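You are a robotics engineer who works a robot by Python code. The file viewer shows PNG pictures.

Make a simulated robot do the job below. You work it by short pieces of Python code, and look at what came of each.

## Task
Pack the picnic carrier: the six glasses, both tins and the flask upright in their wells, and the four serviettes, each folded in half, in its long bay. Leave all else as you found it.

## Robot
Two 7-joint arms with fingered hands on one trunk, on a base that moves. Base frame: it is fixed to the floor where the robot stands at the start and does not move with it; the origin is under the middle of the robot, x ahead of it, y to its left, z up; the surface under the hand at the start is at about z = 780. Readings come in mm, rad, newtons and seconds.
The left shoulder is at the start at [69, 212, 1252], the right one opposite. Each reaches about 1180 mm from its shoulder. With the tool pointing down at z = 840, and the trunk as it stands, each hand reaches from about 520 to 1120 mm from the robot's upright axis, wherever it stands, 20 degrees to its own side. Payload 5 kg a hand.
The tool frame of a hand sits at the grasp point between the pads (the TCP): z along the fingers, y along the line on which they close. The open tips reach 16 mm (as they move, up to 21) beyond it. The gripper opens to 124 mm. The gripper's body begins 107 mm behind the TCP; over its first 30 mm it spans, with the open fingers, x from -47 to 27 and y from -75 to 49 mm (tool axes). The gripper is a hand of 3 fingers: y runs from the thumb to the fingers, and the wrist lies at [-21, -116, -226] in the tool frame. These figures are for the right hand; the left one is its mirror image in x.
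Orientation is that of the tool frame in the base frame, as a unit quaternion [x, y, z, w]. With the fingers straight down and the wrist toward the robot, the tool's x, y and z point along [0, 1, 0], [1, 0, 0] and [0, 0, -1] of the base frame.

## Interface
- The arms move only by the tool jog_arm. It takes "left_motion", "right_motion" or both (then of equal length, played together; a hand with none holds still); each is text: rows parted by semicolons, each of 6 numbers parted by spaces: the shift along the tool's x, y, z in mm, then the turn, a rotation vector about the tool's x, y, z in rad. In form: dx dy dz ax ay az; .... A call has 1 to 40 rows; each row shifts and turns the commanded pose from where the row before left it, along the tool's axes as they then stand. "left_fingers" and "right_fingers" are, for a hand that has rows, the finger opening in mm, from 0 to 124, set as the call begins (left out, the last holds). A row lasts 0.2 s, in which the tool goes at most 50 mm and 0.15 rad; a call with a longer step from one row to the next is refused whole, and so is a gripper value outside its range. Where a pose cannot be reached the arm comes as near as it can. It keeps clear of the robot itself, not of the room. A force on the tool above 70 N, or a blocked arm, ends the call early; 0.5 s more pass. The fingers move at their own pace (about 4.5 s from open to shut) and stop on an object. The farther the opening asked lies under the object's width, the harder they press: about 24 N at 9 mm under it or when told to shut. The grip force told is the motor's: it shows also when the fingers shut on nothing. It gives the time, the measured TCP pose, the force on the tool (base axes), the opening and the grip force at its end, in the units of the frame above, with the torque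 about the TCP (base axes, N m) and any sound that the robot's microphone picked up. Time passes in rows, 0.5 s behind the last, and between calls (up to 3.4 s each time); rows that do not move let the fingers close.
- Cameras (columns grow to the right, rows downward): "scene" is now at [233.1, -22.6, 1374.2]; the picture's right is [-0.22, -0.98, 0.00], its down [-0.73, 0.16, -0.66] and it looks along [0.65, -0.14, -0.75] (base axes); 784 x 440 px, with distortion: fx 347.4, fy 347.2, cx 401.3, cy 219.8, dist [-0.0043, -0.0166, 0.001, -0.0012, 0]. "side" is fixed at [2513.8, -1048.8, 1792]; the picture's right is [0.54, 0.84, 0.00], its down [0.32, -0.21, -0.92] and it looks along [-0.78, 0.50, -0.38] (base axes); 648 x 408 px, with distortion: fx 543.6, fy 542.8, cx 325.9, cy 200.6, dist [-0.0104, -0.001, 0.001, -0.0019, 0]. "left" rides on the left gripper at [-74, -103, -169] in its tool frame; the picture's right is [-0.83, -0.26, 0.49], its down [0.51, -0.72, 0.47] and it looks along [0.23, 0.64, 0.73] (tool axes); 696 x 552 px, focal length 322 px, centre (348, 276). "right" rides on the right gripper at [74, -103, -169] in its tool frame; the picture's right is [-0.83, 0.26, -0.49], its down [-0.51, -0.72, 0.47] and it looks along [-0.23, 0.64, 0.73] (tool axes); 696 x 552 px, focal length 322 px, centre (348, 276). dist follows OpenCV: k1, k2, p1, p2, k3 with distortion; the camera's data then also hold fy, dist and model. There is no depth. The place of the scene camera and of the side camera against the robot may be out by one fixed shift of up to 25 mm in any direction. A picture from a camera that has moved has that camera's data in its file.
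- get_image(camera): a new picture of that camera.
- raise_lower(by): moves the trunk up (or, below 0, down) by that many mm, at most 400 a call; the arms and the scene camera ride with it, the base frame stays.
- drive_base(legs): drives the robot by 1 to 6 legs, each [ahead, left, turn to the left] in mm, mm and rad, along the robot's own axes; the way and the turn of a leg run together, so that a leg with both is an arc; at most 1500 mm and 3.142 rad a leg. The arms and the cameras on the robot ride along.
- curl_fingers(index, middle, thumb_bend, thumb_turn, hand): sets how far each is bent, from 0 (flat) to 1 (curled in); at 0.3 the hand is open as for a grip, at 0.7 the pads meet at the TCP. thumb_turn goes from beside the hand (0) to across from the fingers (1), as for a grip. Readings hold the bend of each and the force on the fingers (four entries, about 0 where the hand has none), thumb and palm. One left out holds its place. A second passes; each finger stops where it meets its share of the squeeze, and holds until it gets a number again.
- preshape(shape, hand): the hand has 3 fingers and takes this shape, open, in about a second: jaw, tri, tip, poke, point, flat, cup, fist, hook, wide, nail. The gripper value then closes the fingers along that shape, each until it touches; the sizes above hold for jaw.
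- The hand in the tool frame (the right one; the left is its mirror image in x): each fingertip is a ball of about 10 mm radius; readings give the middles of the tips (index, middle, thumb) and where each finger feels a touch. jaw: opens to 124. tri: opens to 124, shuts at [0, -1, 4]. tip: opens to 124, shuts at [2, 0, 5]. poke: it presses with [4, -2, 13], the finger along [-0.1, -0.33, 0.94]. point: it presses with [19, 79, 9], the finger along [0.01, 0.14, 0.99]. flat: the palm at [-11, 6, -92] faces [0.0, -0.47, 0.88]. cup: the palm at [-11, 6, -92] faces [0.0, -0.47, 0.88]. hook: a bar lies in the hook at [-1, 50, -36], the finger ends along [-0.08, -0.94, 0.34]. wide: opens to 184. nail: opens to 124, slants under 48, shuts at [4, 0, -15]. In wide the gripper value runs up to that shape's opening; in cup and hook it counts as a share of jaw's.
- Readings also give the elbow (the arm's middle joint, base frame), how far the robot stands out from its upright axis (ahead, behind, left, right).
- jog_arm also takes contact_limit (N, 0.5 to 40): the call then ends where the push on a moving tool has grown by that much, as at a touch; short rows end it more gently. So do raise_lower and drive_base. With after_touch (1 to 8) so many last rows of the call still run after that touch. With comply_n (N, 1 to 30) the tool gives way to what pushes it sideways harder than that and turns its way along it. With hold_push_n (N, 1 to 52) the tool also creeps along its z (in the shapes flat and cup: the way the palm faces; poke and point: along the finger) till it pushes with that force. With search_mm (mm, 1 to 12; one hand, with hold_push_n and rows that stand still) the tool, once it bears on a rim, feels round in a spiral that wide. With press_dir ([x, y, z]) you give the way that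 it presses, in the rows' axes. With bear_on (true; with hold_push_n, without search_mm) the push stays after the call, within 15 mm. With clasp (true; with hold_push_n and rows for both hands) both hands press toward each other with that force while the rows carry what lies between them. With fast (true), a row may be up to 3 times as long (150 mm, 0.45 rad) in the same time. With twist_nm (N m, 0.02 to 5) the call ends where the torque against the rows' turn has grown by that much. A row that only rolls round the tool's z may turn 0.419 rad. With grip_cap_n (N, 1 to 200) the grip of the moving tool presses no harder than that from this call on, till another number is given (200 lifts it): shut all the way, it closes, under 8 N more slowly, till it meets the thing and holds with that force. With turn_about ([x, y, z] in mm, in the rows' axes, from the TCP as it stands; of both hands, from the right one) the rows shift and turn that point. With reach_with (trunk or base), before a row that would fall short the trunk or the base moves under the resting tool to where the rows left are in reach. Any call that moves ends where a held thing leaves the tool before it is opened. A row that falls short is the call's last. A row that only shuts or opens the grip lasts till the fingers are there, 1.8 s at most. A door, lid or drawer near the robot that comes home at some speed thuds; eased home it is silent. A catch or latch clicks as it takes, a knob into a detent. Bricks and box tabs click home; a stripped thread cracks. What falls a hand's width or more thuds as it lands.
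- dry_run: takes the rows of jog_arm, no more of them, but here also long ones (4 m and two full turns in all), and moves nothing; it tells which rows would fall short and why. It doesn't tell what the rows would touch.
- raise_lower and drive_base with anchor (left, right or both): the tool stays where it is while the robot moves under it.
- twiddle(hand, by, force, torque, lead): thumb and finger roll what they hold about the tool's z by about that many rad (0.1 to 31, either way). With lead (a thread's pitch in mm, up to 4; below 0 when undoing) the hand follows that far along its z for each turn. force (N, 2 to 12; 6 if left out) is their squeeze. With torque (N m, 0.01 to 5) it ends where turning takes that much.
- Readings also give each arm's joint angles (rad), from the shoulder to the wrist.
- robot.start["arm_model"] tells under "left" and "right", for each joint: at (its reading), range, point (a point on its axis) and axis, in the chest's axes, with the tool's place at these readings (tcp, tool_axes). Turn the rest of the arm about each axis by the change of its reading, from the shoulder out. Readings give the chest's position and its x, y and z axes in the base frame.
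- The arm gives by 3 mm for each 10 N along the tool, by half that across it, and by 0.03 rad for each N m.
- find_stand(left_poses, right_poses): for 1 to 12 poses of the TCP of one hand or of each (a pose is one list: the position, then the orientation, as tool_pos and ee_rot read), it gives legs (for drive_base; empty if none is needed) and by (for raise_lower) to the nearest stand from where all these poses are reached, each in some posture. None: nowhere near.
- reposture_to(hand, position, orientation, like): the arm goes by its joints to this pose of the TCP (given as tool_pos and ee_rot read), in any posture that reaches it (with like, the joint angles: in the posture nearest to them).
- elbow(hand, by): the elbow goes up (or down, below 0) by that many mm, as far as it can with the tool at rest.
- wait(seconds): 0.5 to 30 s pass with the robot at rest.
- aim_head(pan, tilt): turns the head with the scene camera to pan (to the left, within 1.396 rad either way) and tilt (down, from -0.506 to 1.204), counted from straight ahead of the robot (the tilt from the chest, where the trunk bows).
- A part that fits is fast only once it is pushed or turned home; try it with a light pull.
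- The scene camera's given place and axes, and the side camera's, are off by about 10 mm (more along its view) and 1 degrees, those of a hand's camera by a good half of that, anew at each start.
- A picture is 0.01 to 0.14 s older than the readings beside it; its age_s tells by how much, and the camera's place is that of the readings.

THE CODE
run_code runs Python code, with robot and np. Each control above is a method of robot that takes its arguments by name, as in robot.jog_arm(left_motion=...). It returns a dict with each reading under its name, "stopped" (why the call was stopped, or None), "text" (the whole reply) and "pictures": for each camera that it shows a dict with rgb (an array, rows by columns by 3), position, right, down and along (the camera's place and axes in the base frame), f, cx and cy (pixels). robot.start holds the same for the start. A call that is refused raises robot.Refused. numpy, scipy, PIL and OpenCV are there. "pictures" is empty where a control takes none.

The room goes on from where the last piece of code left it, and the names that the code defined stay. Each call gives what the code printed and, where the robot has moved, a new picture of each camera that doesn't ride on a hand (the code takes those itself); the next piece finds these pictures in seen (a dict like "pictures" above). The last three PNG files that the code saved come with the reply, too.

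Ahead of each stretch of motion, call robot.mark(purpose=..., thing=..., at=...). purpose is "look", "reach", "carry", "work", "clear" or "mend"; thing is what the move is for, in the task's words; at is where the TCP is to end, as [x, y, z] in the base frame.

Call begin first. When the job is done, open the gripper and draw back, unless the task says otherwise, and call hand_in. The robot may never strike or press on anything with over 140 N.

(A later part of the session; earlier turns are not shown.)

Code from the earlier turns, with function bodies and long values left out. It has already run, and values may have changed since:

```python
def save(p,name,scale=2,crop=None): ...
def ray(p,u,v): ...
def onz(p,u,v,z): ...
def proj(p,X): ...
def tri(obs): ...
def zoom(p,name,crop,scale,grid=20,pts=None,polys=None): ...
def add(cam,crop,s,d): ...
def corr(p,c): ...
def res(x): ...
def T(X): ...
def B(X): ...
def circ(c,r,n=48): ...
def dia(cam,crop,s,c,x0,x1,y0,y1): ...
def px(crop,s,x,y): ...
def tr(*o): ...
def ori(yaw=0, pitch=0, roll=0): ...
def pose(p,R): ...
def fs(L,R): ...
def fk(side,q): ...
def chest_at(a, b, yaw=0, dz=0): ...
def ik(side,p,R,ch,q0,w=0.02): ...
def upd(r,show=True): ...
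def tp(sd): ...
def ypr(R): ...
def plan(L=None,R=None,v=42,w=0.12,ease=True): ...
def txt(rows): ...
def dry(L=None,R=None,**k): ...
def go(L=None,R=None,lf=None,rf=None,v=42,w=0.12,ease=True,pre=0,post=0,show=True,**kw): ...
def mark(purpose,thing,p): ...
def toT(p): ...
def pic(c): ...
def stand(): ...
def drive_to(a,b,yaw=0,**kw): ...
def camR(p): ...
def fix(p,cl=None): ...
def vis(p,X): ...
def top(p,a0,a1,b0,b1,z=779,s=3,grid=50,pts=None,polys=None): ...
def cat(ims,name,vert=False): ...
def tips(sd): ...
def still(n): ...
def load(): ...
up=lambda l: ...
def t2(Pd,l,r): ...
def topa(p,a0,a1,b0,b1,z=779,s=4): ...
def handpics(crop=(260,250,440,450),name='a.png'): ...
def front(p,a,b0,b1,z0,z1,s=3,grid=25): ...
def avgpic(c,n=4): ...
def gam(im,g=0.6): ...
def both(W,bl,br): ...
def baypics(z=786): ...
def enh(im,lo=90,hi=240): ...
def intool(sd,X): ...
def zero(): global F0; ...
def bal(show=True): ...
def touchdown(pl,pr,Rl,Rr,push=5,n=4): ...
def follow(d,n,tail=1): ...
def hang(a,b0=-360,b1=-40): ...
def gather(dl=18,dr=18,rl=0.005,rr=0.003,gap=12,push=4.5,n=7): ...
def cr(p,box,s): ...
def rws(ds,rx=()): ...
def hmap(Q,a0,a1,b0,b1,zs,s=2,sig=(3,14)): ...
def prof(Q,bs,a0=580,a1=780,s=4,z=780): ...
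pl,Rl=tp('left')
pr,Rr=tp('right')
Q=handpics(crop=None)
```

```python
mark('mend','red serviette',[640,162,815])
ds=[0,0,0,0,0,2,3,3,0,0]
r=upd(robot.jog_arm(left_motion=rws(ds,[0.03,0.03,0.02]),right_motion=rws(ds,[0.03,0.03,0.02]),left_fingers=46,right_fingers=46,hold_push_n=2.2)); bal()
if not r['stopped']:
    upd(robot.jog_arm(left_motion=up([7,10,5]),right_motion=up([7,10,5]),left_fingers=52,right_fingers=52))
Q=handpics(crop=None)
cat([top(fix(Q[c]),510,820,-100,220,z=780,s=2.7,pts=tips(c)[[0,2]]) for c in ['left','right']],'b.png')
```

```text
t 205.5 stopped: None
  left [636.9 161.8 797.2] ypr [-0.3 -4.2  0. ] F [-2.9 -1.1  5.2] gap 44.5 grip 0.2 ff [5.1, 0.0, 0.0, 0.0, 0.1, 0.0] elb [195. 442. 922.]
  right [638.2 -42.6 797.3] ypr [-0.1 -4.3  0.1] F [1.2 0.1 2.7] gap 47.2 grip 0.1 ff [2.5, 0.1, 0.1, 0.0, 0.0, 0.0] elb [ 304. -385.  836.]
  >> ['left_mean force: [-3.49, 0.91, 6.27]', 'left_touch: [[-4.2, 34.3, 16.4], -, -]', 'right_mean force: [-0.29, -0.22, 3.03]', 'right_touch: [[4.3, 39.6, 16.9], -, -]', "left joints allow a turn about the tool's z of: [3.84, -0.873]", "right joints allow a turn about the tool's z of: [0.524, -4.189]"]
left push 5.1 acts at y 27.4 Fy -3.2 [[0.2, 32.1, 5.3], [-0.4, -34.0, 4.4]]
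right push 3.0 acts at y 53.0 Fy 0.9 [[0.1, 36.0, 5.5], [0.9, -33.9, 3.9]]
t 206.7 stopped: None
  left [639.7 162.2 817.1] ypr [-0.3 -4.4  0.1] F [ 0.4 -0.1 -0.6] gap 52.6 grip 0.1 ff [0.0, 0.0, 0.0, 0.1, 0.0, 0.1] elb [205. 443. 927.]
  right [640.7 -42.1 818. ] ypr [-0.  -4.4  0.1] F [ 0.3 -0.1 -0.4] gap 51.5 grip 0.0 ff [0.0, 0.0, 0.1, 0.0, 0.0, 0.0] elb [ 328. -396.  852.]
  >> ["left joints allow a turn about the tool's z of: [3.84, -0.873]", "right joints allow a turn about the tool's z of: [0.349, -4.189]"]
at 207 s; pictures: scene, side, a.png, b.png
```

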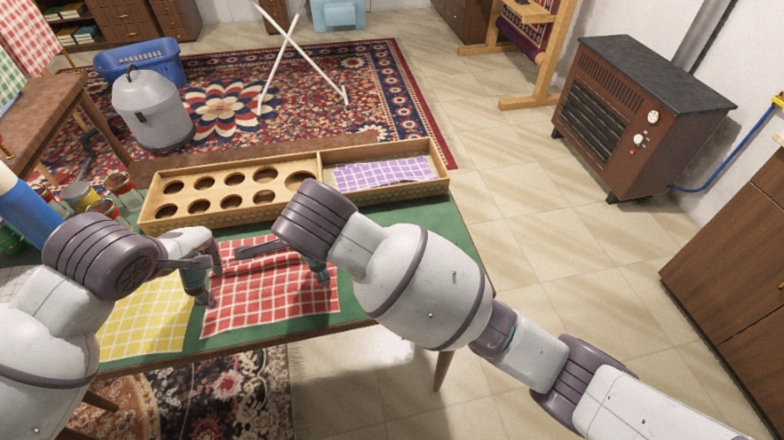

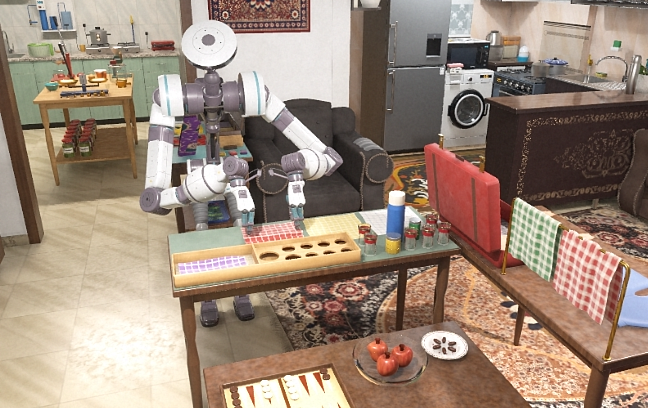

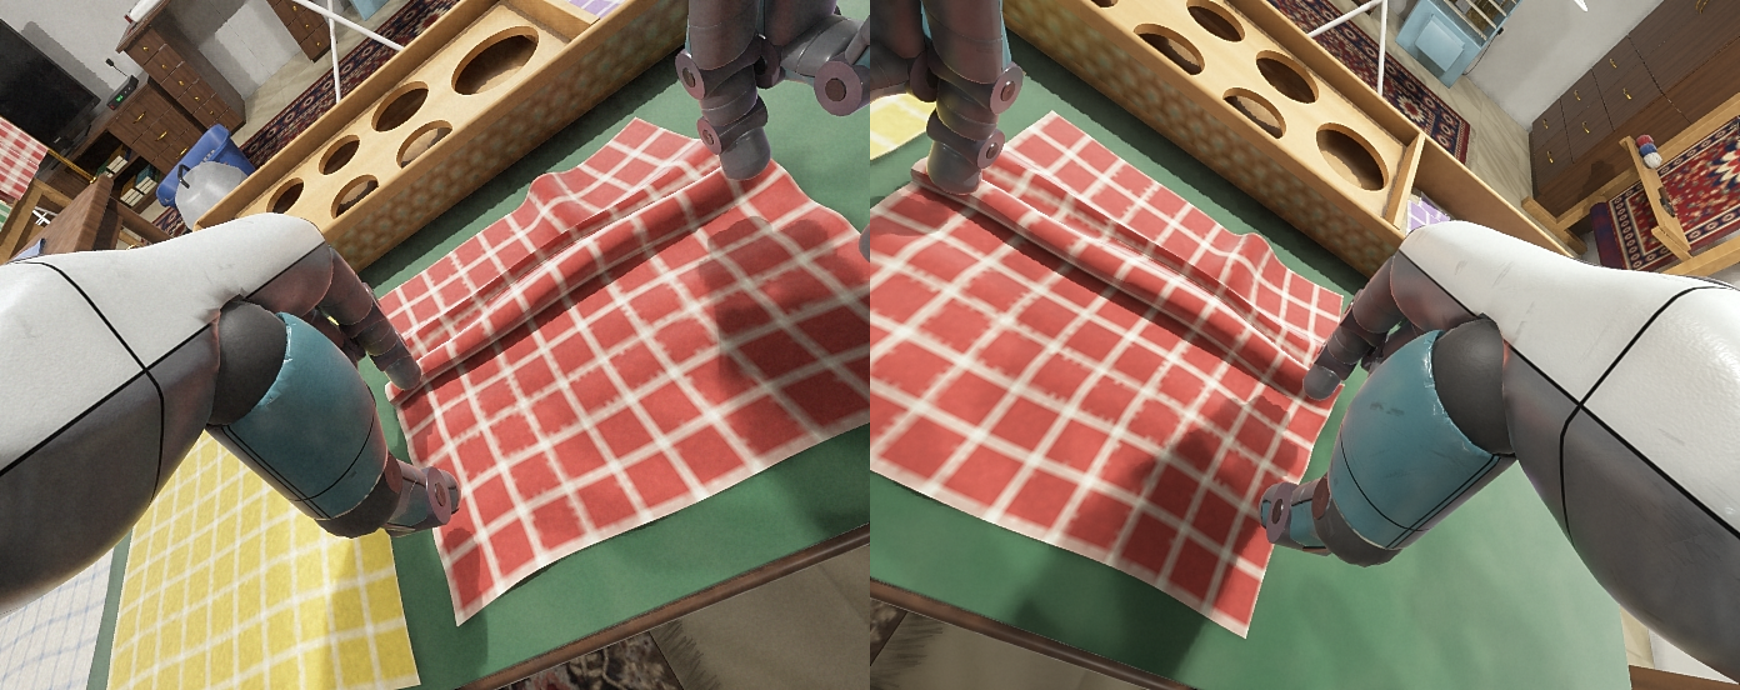

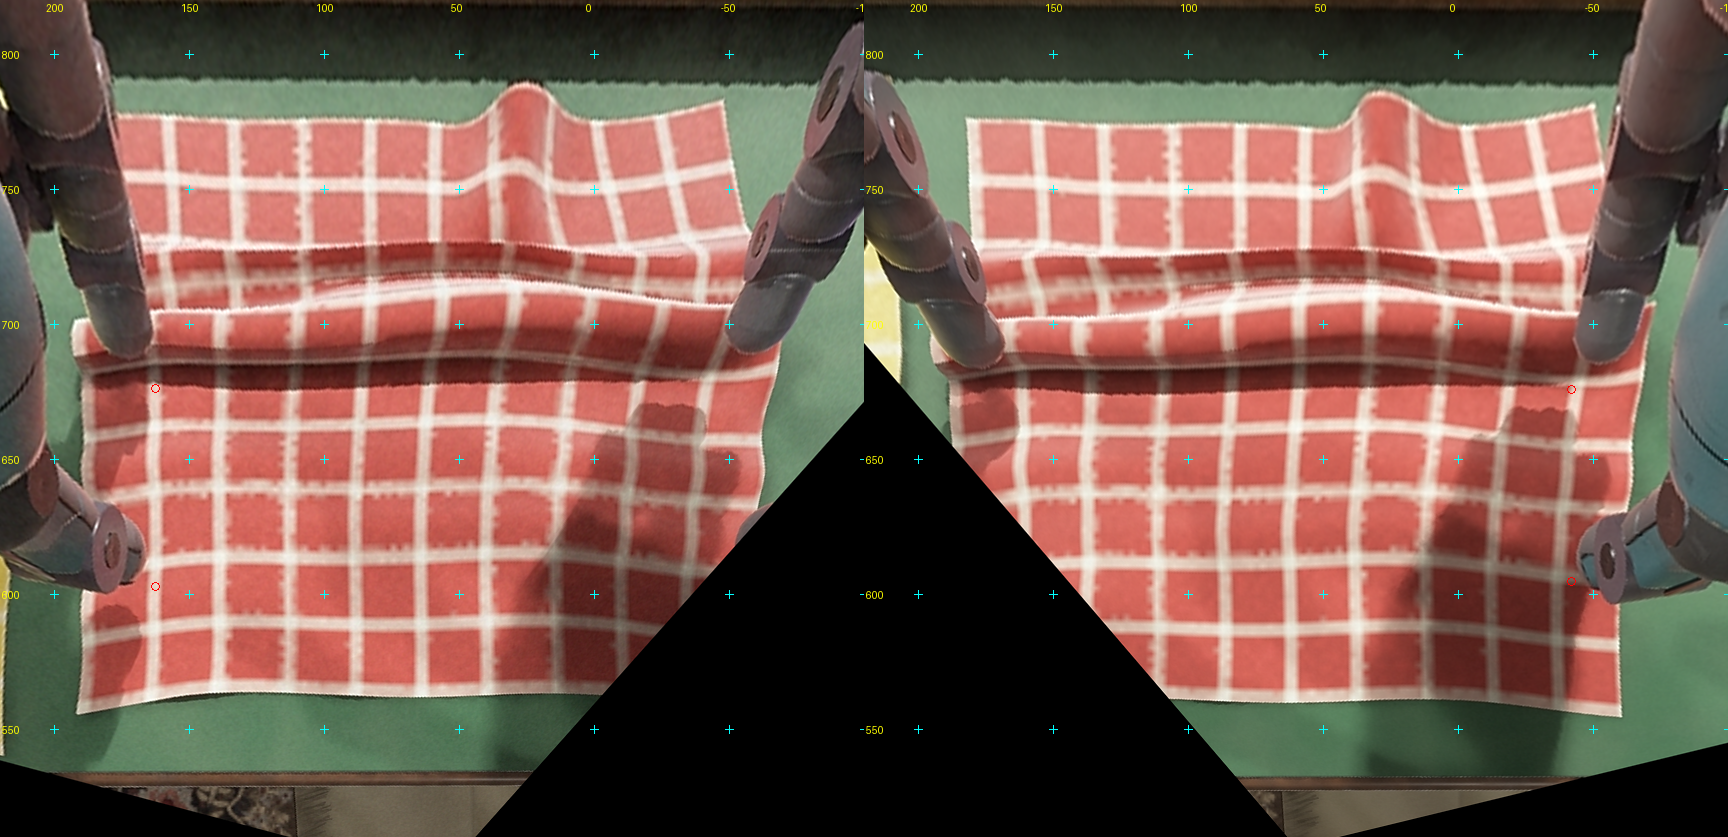

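```python
mark('work','red serviette',[690,162,795])
go(L=[([672,162,820],ori(0,-1)),([674.5,162,810],ori(0,0.2))],R=[([670,-42,820],ori(0,-1)),([672,-42,809],ori(0,0.3))],v=[12,8],lf=47,rf=52,show=False)
o=touchdown([674.5,162,797],[672,-42,796],ori(0,0.3),ori(0,0.4),push=5,n=3)
Q=handpics(crop=None)
cat([top(fix(Q[c]),560,800,-100,220,z=780,s=2.7,pts=tips(c)[[0,2]]) for c in ['left','right']],'b.png')
```

```text
t 210.1 stopped: None
  left [674.2 162.3 795.1] ypr [-0.3  0.4 -0. ] F [0.  0.3 5.2] gap 45.6 grip 0.0 ff [2.5, 0.0, 0.0, 0.1, 1.3, 0.0] elb [205. 430. 915.]
  right [671.6 -42.4 793.9] ypr [-0.   0.4 -0. ] F [0.5 0.  5.6] gap 51.9 grip 0.1 ff [0.1, 0.0, 0.0, 0.1, 0.4, 0.1] elb [ 322. -400.  850.]
  >> ['left_mean force: [-0.02, -0.2, 1.62]', 'left_touch: [[-4.0, 35.6, 16.5], -, [-5.5, -38.8, 15.8]]', 'right_mean force: [0.1, -0.05, 1.99]', 'right_touch: [-, -, [4.4, -40.9, 15.7]]', "left joints allow a turn about the tool's z of: [3.84, -1.047]", "right joints allow a turn about the tool's z of: [1.047, -4.189]"]
left push 5.4 acts at y 4.7 Fy -0.3 [[0.5, 32.7, 5.1], [0.2, -34.2, 3.2]]
right push 5.5 acts at y -40.6 Fy 0.3 [[0.2, 35.6, 4.6], [0.2, -35.7, 4.0]]
at 210 s; pictures: scene, side, a.png, b.png
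```

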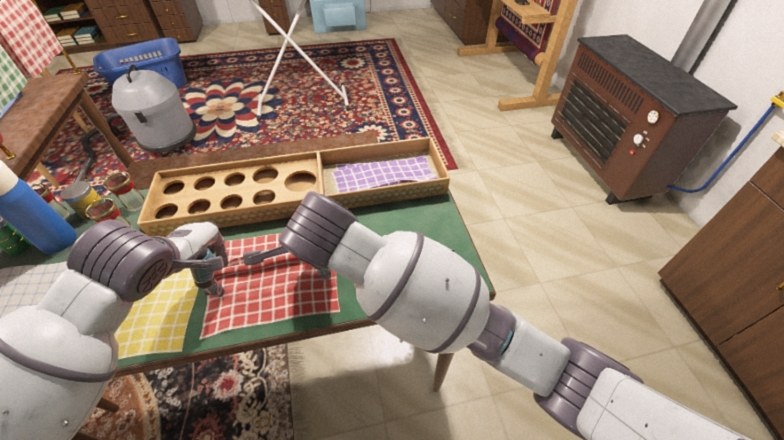

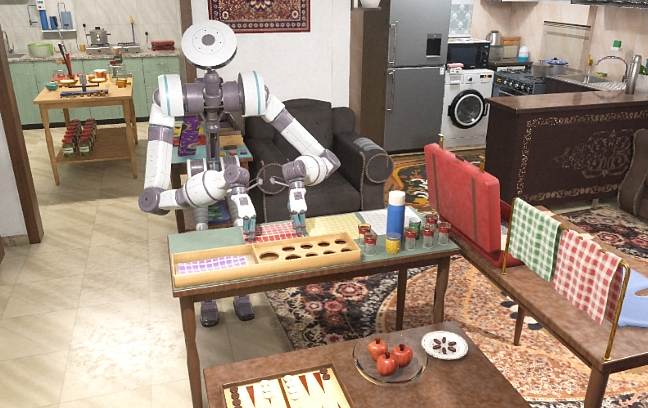

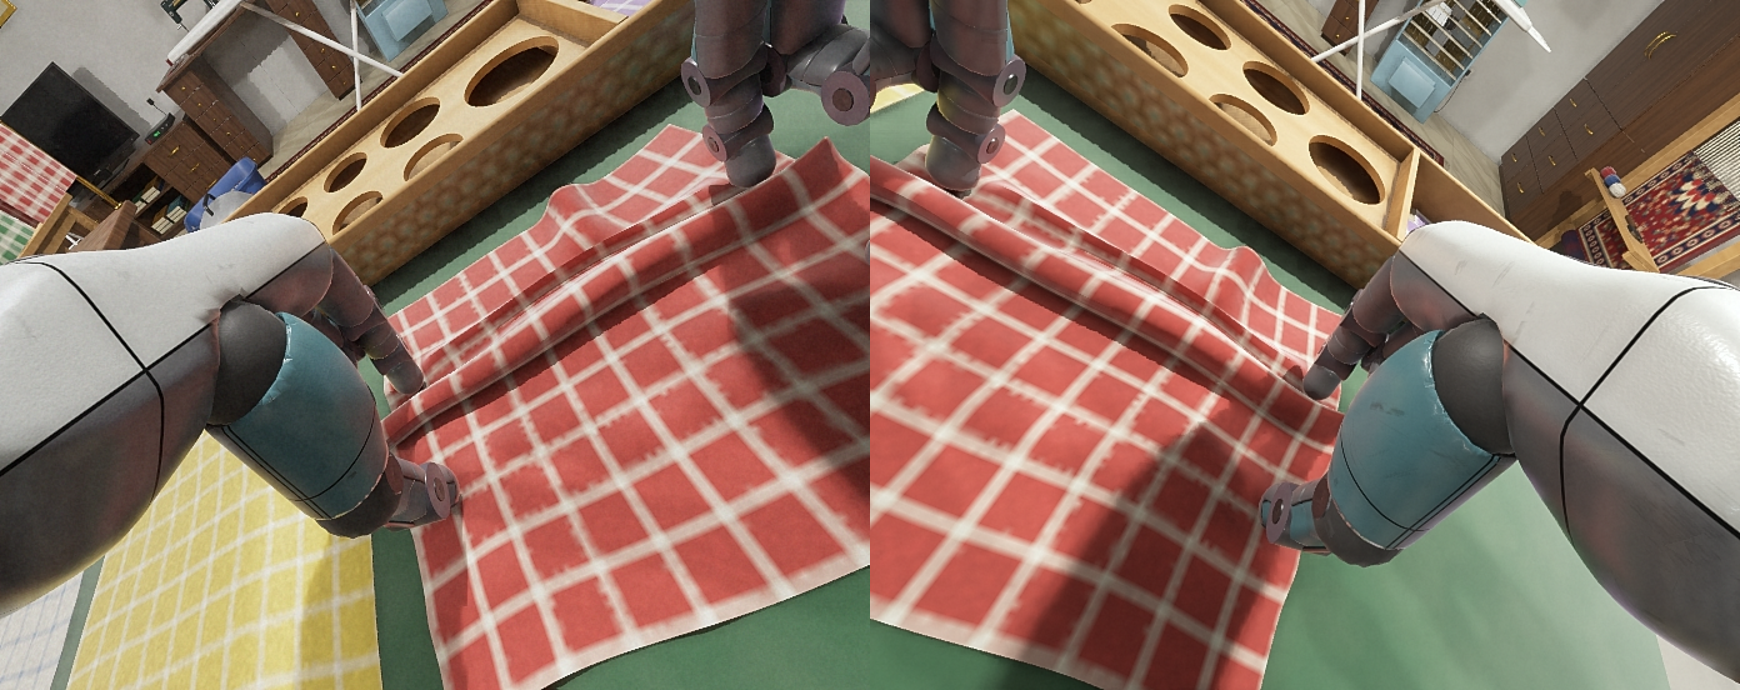

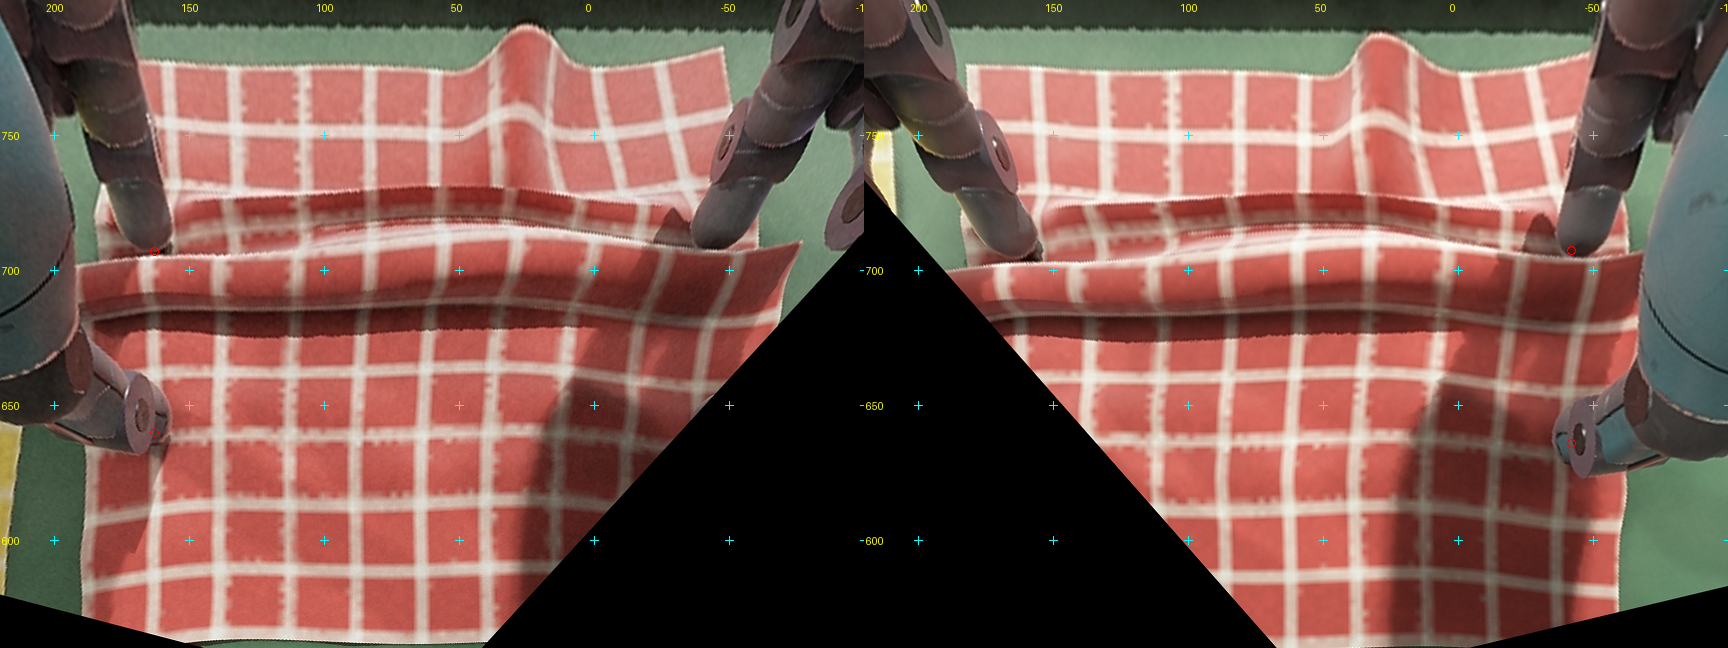

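```python
r=upd(robot.jog_arm(left_motion=rws([0]+[2.5]*6+[0]),right_motion=rws([0]+[2.5]*7),left_fingers=13,right_fingers=13,hold_push_n=4.5)); bal()
Q=handpics(crop=None)
cat([top(fix(Q[c]),560,800,-100,220,z=780,s=2.7,pts=tips(c)[[0,2]]) for c in ['left','right']],'b.png')
cat([cr(Q['right'],(0,100,170,250),5),cr(Q['left'],(526,90,696,240),5)],'c.png')
```

```text
t 213.7 stopped: None
  left [687.6 161.3 795.6] ypr [-0.3 -0.1  0.1] F [-3.1 -0.3  4.5] gap 7.0 grip 0.8 ff [0.0, 0.0, 0.0, 0.1, 4.0, 0.1] elb [217. 424. 913.]
  right [688.6 -41.8 794.1] ypr [-0.   0.3 -0.1] F [-1.8  0.   2.5] gap 5.9 grip 1.0 ff [0.0, 0.0, 0.1, 0.0, 2.3, 0.0] elb [ 331. -395.  854.]
  >> ['left_touch: [-, -, [-3.8, -22.4, 17.1]]', 'right_touch: [-, -, [4.1, -20.9, 16.1]]', "left joints allow a turn about the tool's z of: [3.84, -1.047]", "right joints allow a turn about the tool's z of: [1.047, -4.189]"]
left push 4.7 acts at y -3.9 Fy -3.5 [[-3.1, 11.3, 5.1], [0.8, -18.1, 4.7]]
right push 2.4 acts at y 4.2 Fy -2.0 [[2.8, 10.6, 5.5], [-0.2, -15.5, 4.3]]
at 214 s; pictures: scene, side, a.png, b.png, c.png
```

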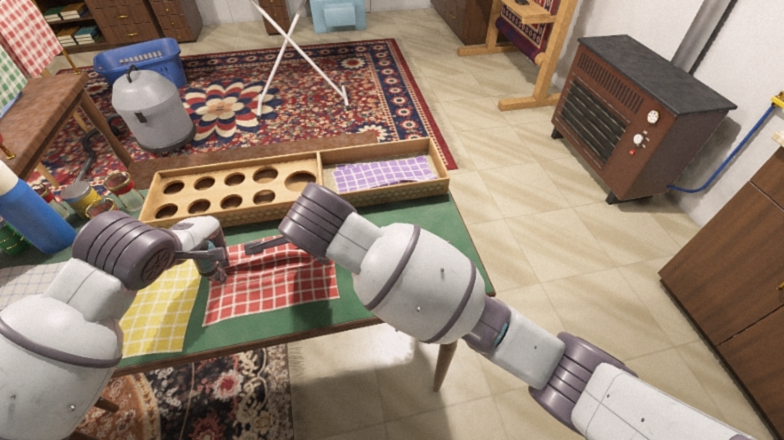

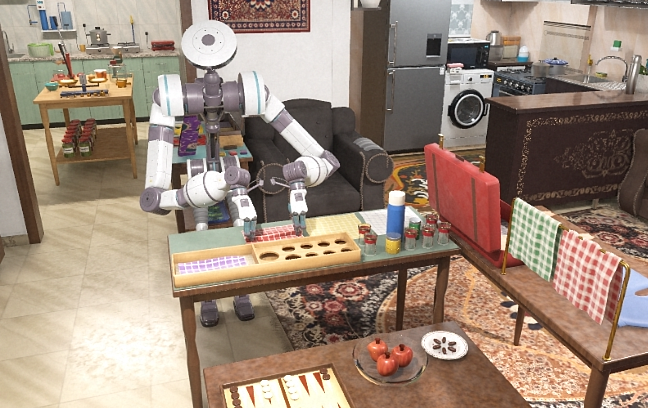

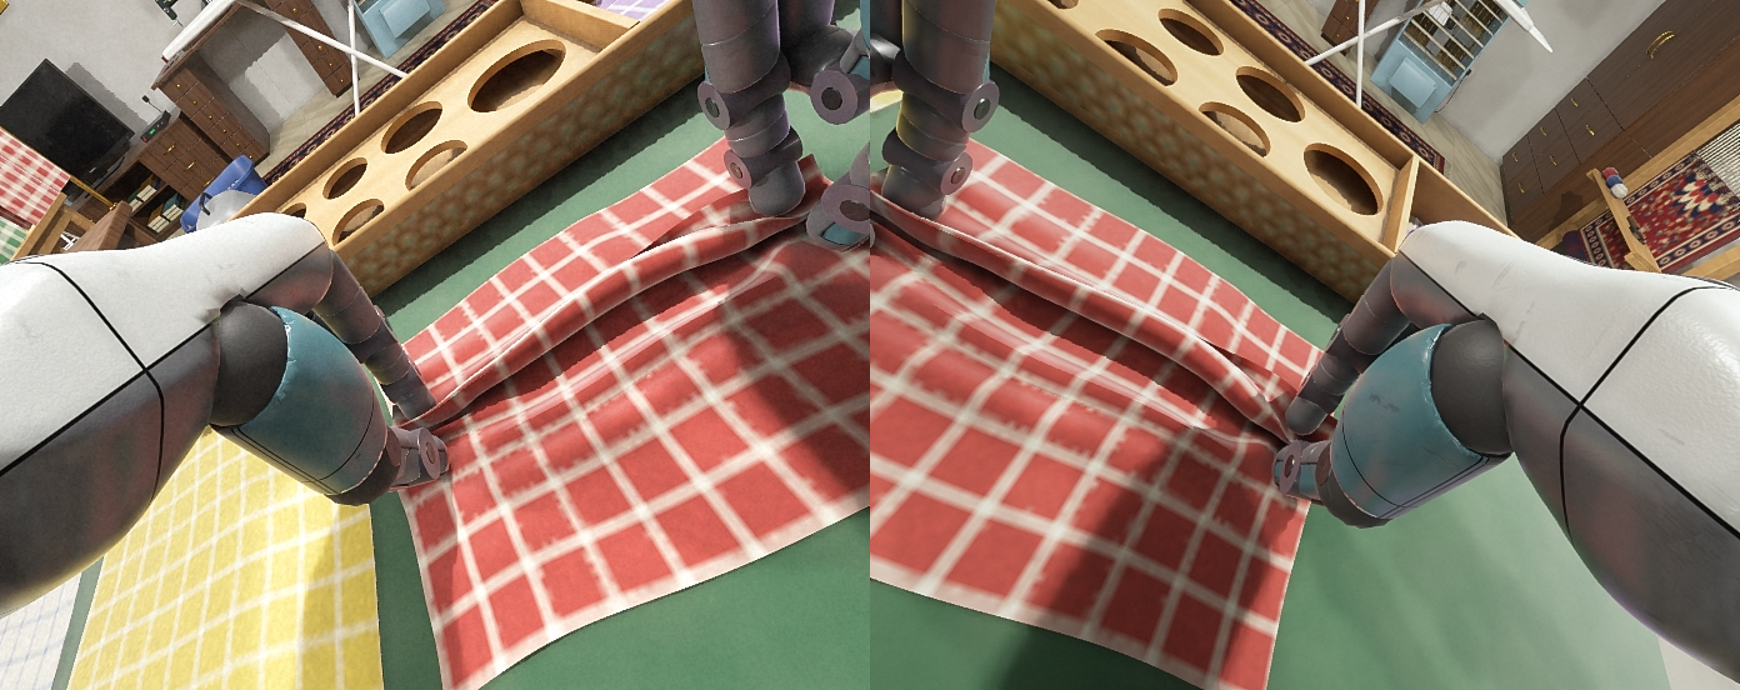

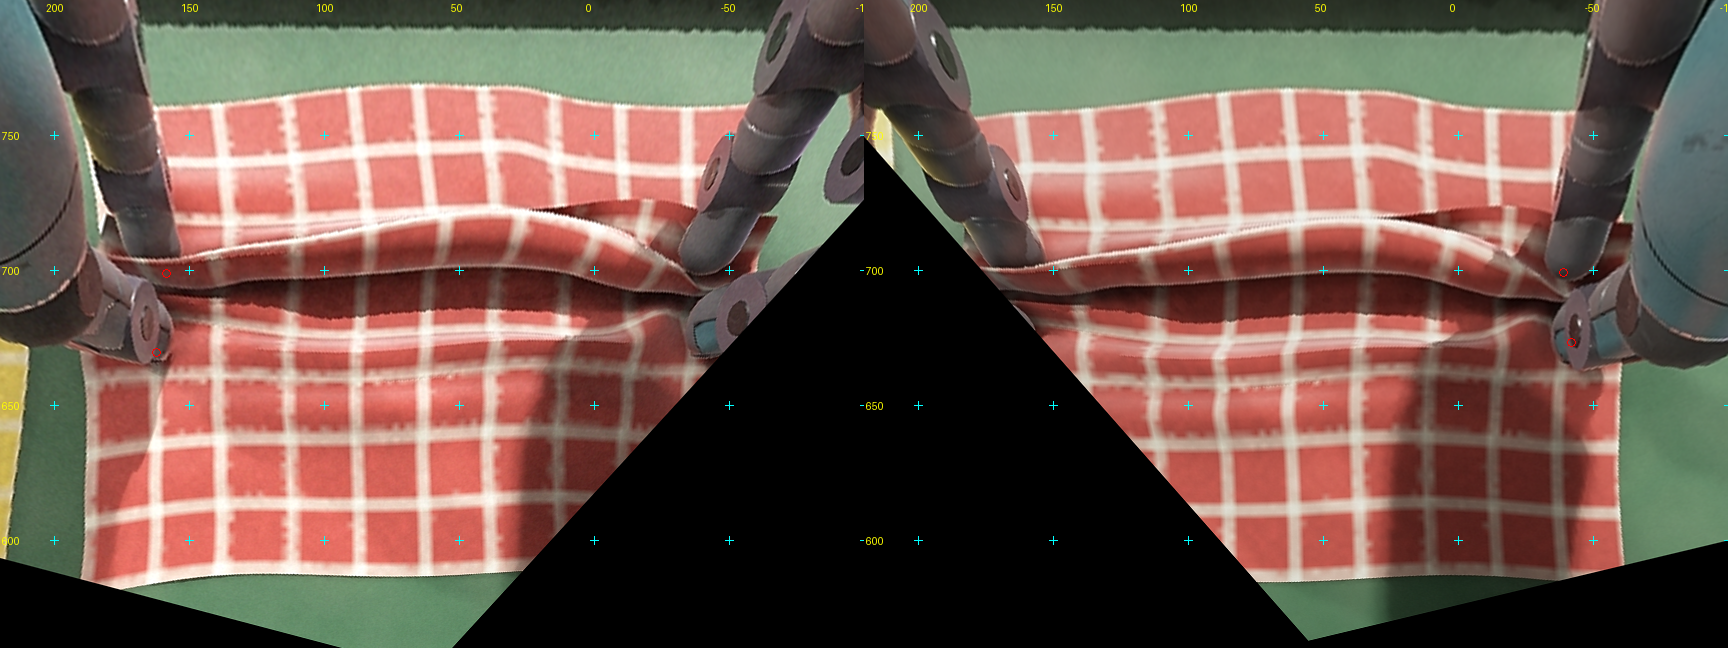

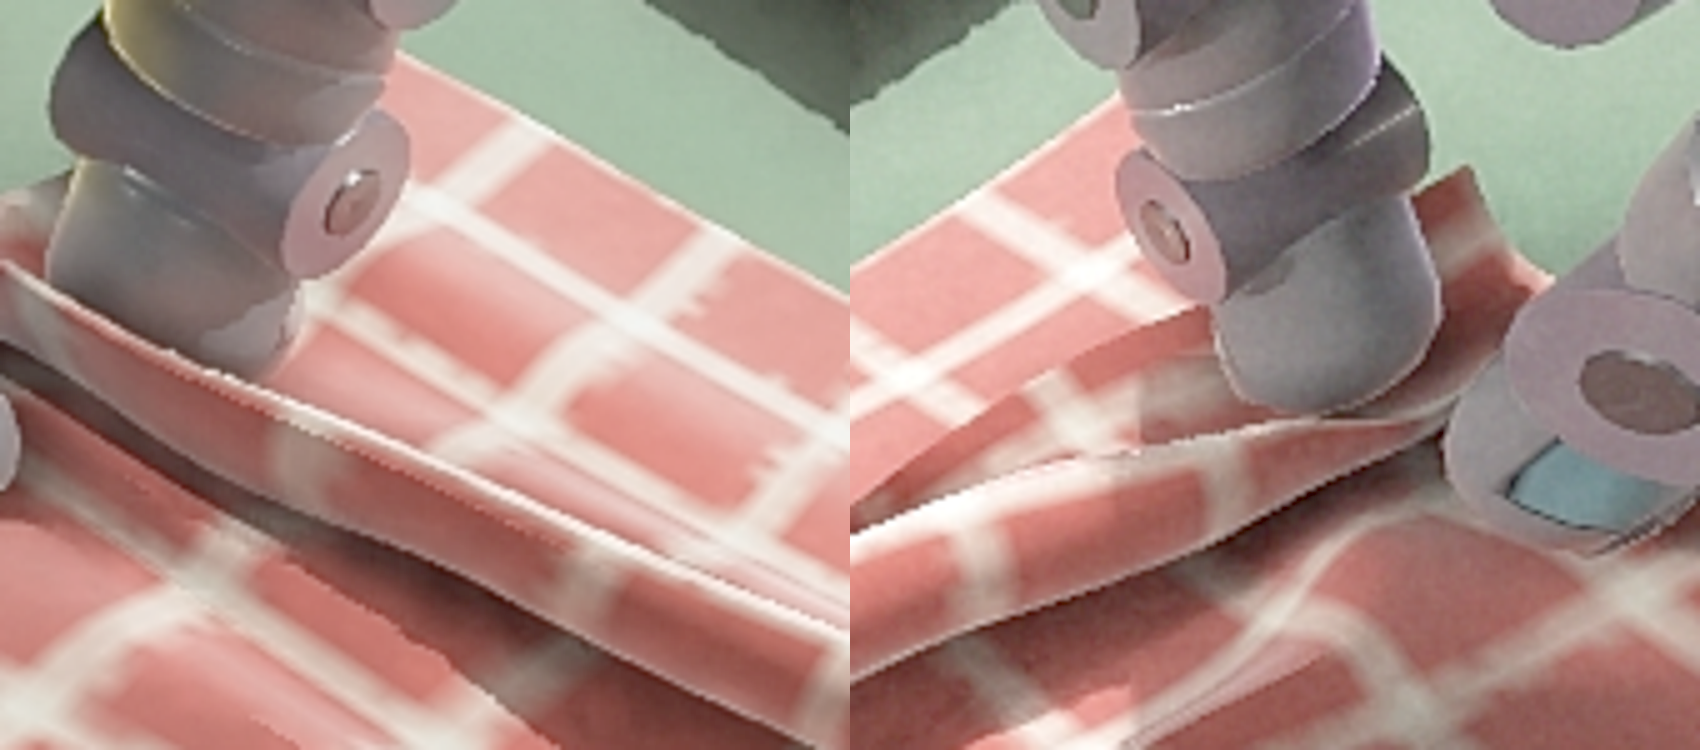

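```python
r=upd(robot.jog_arm(left_motion=rws([0.8]*4+[0]*2),right_motion=rws([0.8]*4+[0]*2),left_fingers=0,right_fingers=0,grip_cap_n=12,hold_push_n=3)); bal()
if not r['stopped']:
    mark('carry','red serviette',[690,162,835])
    r=upd(robot.jog_arm(left_motion=up([2,4,8,12,12]),right_motion=up([2,4,8,12,12])))
Q=handpics(crop=None)
cat([top(fix(Q[c]),560,800,-100,220,z=780,s=2.7,pts=tips(c)[[0,2]]) for c in ['left','right']],'b.png')
cat([cr(Q['right'],(0,100,170,250),5),cr(Q['left'],(526,90,696,240),5)],'c.png')
```

```text
t 215.5 stopped: None
  left [691.8 161.6 794.5] ypr [-0.3  0.1 -0.1] F [-1.5  0.3  2.7] gap 5.5 grip 12.2 ff [0.6, 0.0, 0.1, 0.0, 1.4, 0.1] elb [218. 422. 913.]
  right [692.4 -42.2 793.6] ypr [-0.   0.4 -0.2] F [-1.5 -0.5  1.8] gap 4.3 grip 12.0 ff [0.0, 0.0, 0.1, 0.1, 1.5, 0.1] elb [ 331. -395.  854.]
  >> ['left_mean force: [-1.51, 0.58, 3.07]', 'left_touch: [[-8.3, 9.4, 15.8], -, [-5.4, -16.0, 16.0]]', 'right_mean force: [-1.81, 0.16, 2.61]', 'right_touch: [-, -, [4.8, -15.0, 16.4]]', "left joints allow a turn about the tool's z of: [3.84, -1.047]", "right joints allow a turn about the tool's z of: [1.047, -4.189]"]
left push 2.9 acts at y -10.9 Fy -1.9 [[-4.1, 7.5, 4.3], [0.4, -11.5, 3.2]]
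right push 1.7 acts at y 37.4 Fy -1.7 [[3.7, 7.1, 4.2], [0.6, -10.5, 3.3]]
t 217.0 stopped: None
  left [691.7 162.  831.1] ypr [-0.3  0.2  0. ] F [ 0.2 -0.3 -0.2] gap 5.5 grip 12.1 ff [0.0, 0.1, 0.0, 0.0, 0.0, 0.0] elb [230. 427. 921.]
  right [692.4 -42.3 830. ] ypr [-0.   0.5 -0.1] F [ 0.1 -0.2  0. ] gap 4.3 grip 12.3 ff [0.0, 0.0, 0.0, 0.0, 0.1, 0.0] elb [ 345. -389.  862.]
  >> ["left joints allow a turn about the tool's z of: [3.84, -0.873]", "right joints allow a turn about the tool's z of: [0.873, -4.189]"]
at 217 s; pictures: scene, side, a.png, b.png, c.png
```

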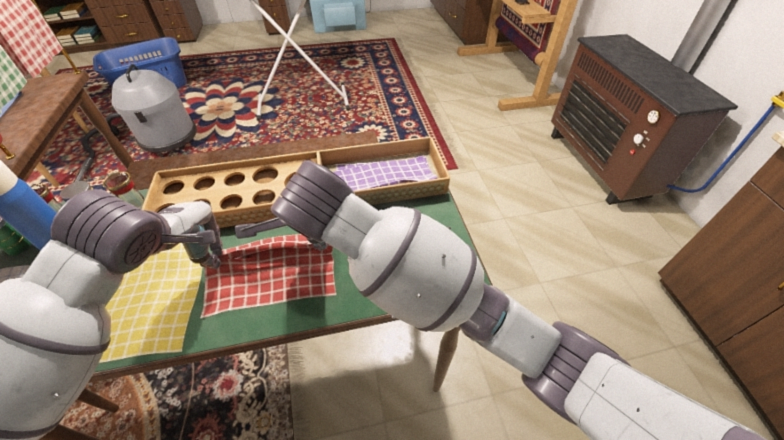

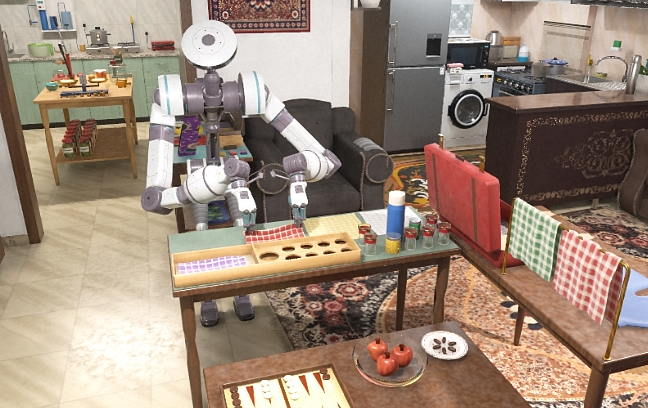

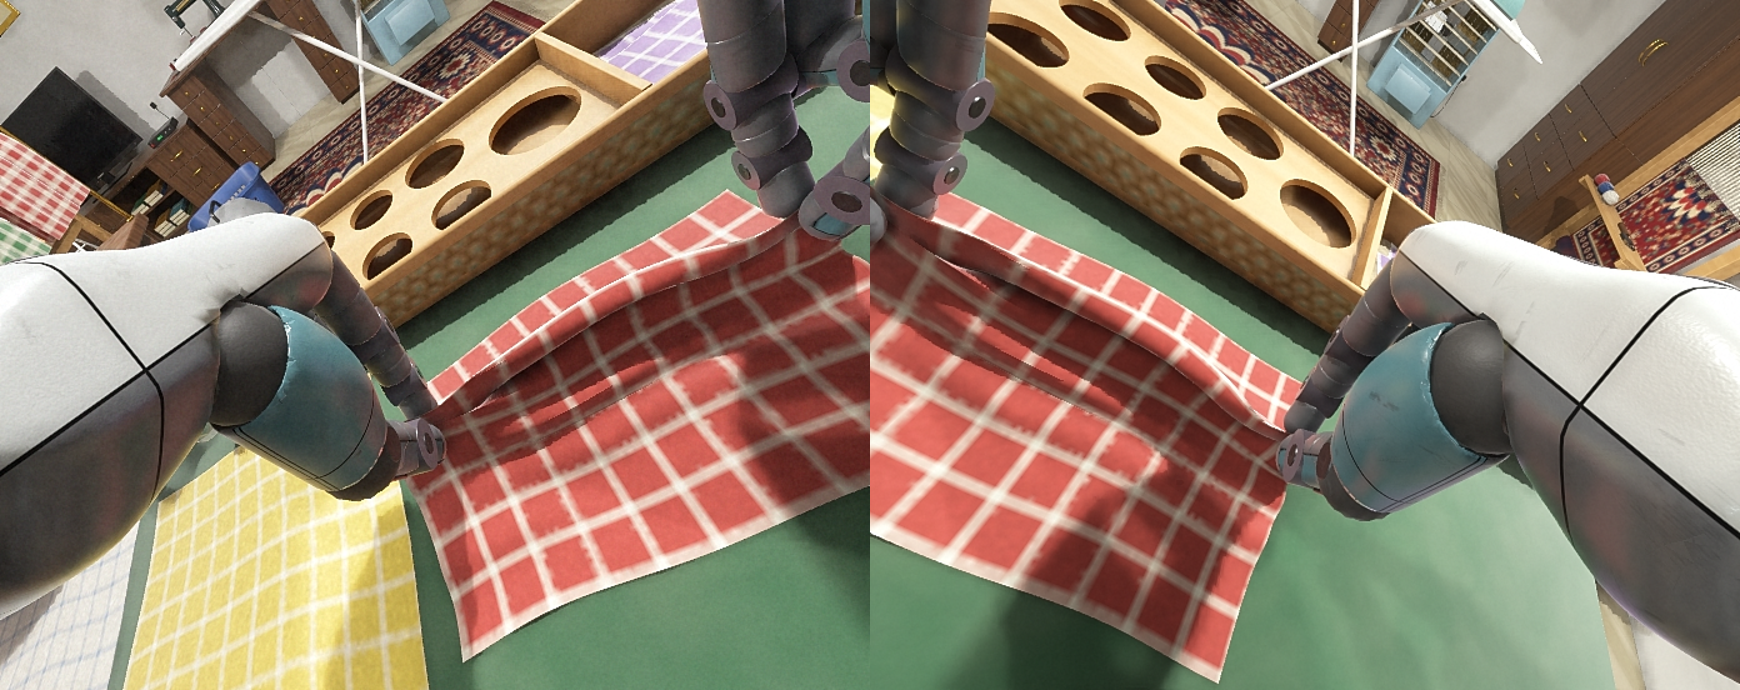

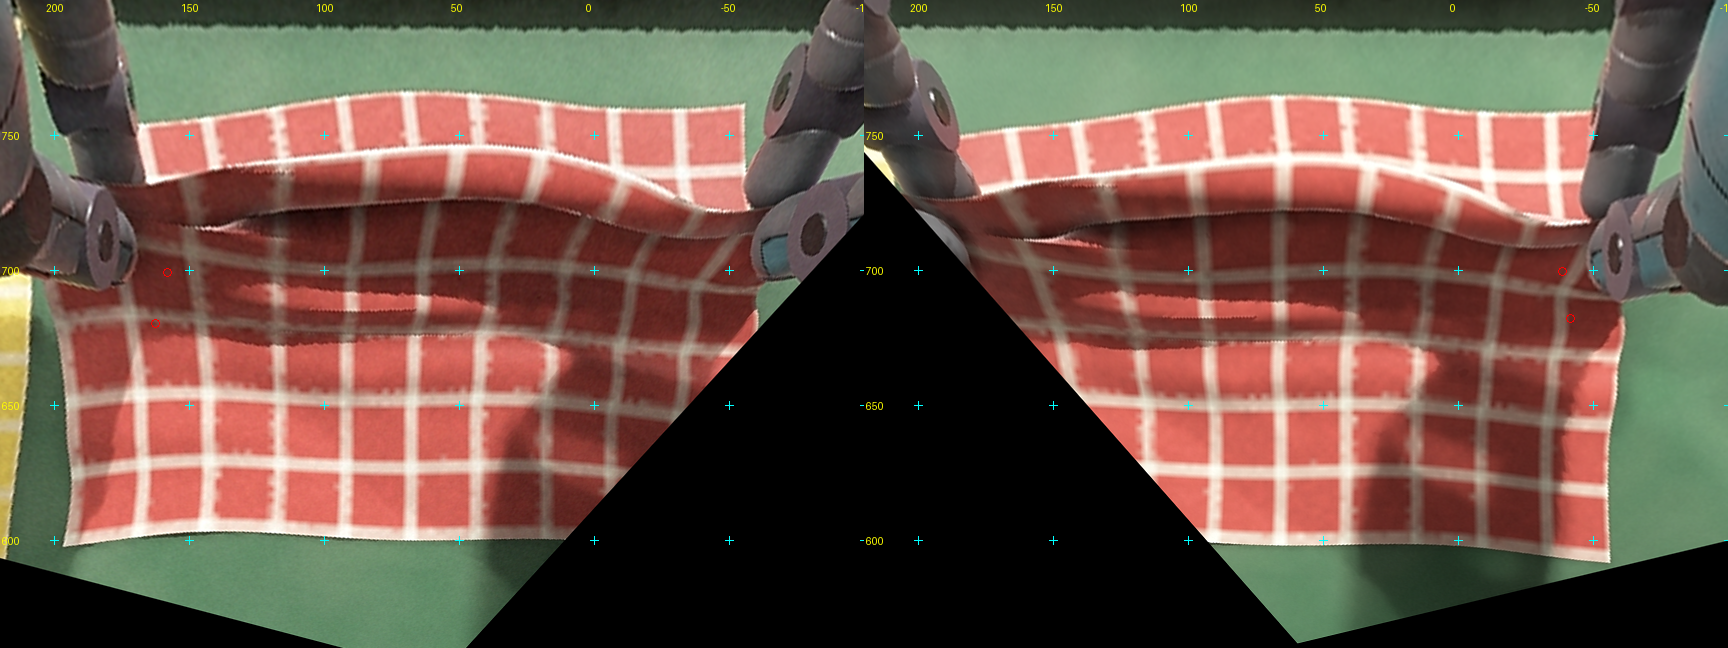

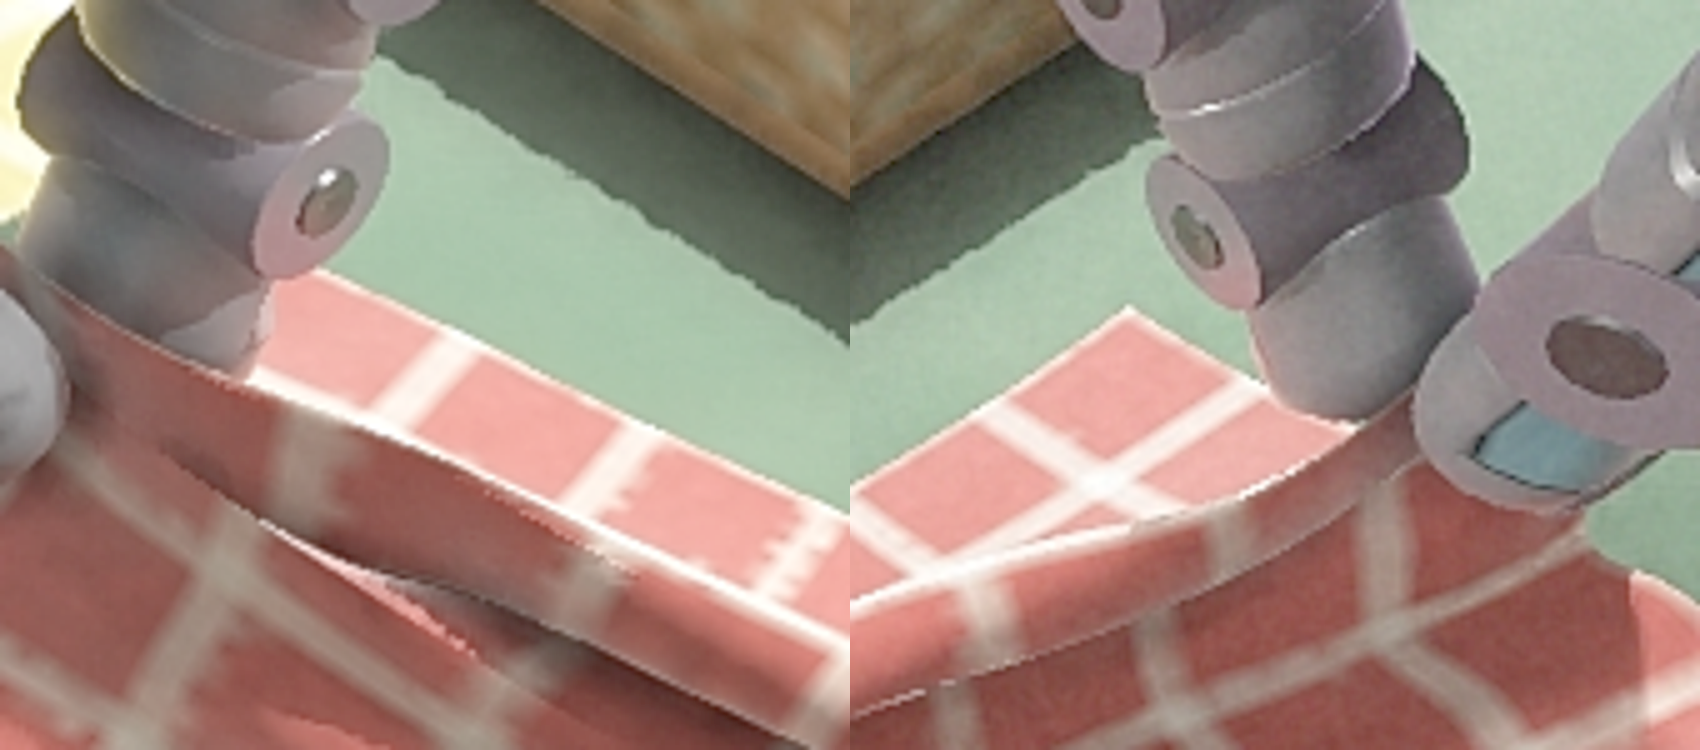

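```python
mark('carry','red serviette',[745,-96,968])
r=go(L=[([692,158,900],ori(0,0)),([700,120,955],ori(0,0)),([725,-10,968],ori(0,0)),([745,-96,968],ori(0,0))],
     R=[([692,-46,900],ori(0,0)),([700,-84,955],ori(0,0)),([725,-214,968],ori(0,0)),([745,-300,968],ori(0,0))],v=[22,26,30,26],post=2)
Q=hang(745)
cat([top(fix(Q[c]),790,1010,-370,-30,z=829,s=2.5) for c in ['left','right']],'c.png')
```

```text
t 221.3 stopped: None
  left [745.  -95.3 968.1] ypr [-0.1  0.1 -0.1] F [ 0.1 -0.4 -0.3] gap 5.5 grip 12.2 ff [0.0, 0.0, 0.0, 0.1, 0.0, 0.0] elb [427. 232. 944.]
  right [ 744.6 -299.4  968.2] ypr [-0.  -0.1  0.1] F [0.2 0.1 0.1] gap 4.3 grip 12.0 ff [0.0, 0.0, 0.0, 0.0, 0.0, 0.0] elb [ 349. -555.  941.]
  >> ['left_mean force: [0.05, -0.6, -0.28]', 'right_mean force: [0.01, -0.23, 0.08]', "left joints allow a turn about the tool's z of: [4.014, -0.349]", "right joints allow a turn about the tool's z of: [0.524, -3.84]"]
at 222 s; pictures: scene, side, b.png, a.png, c.png
```

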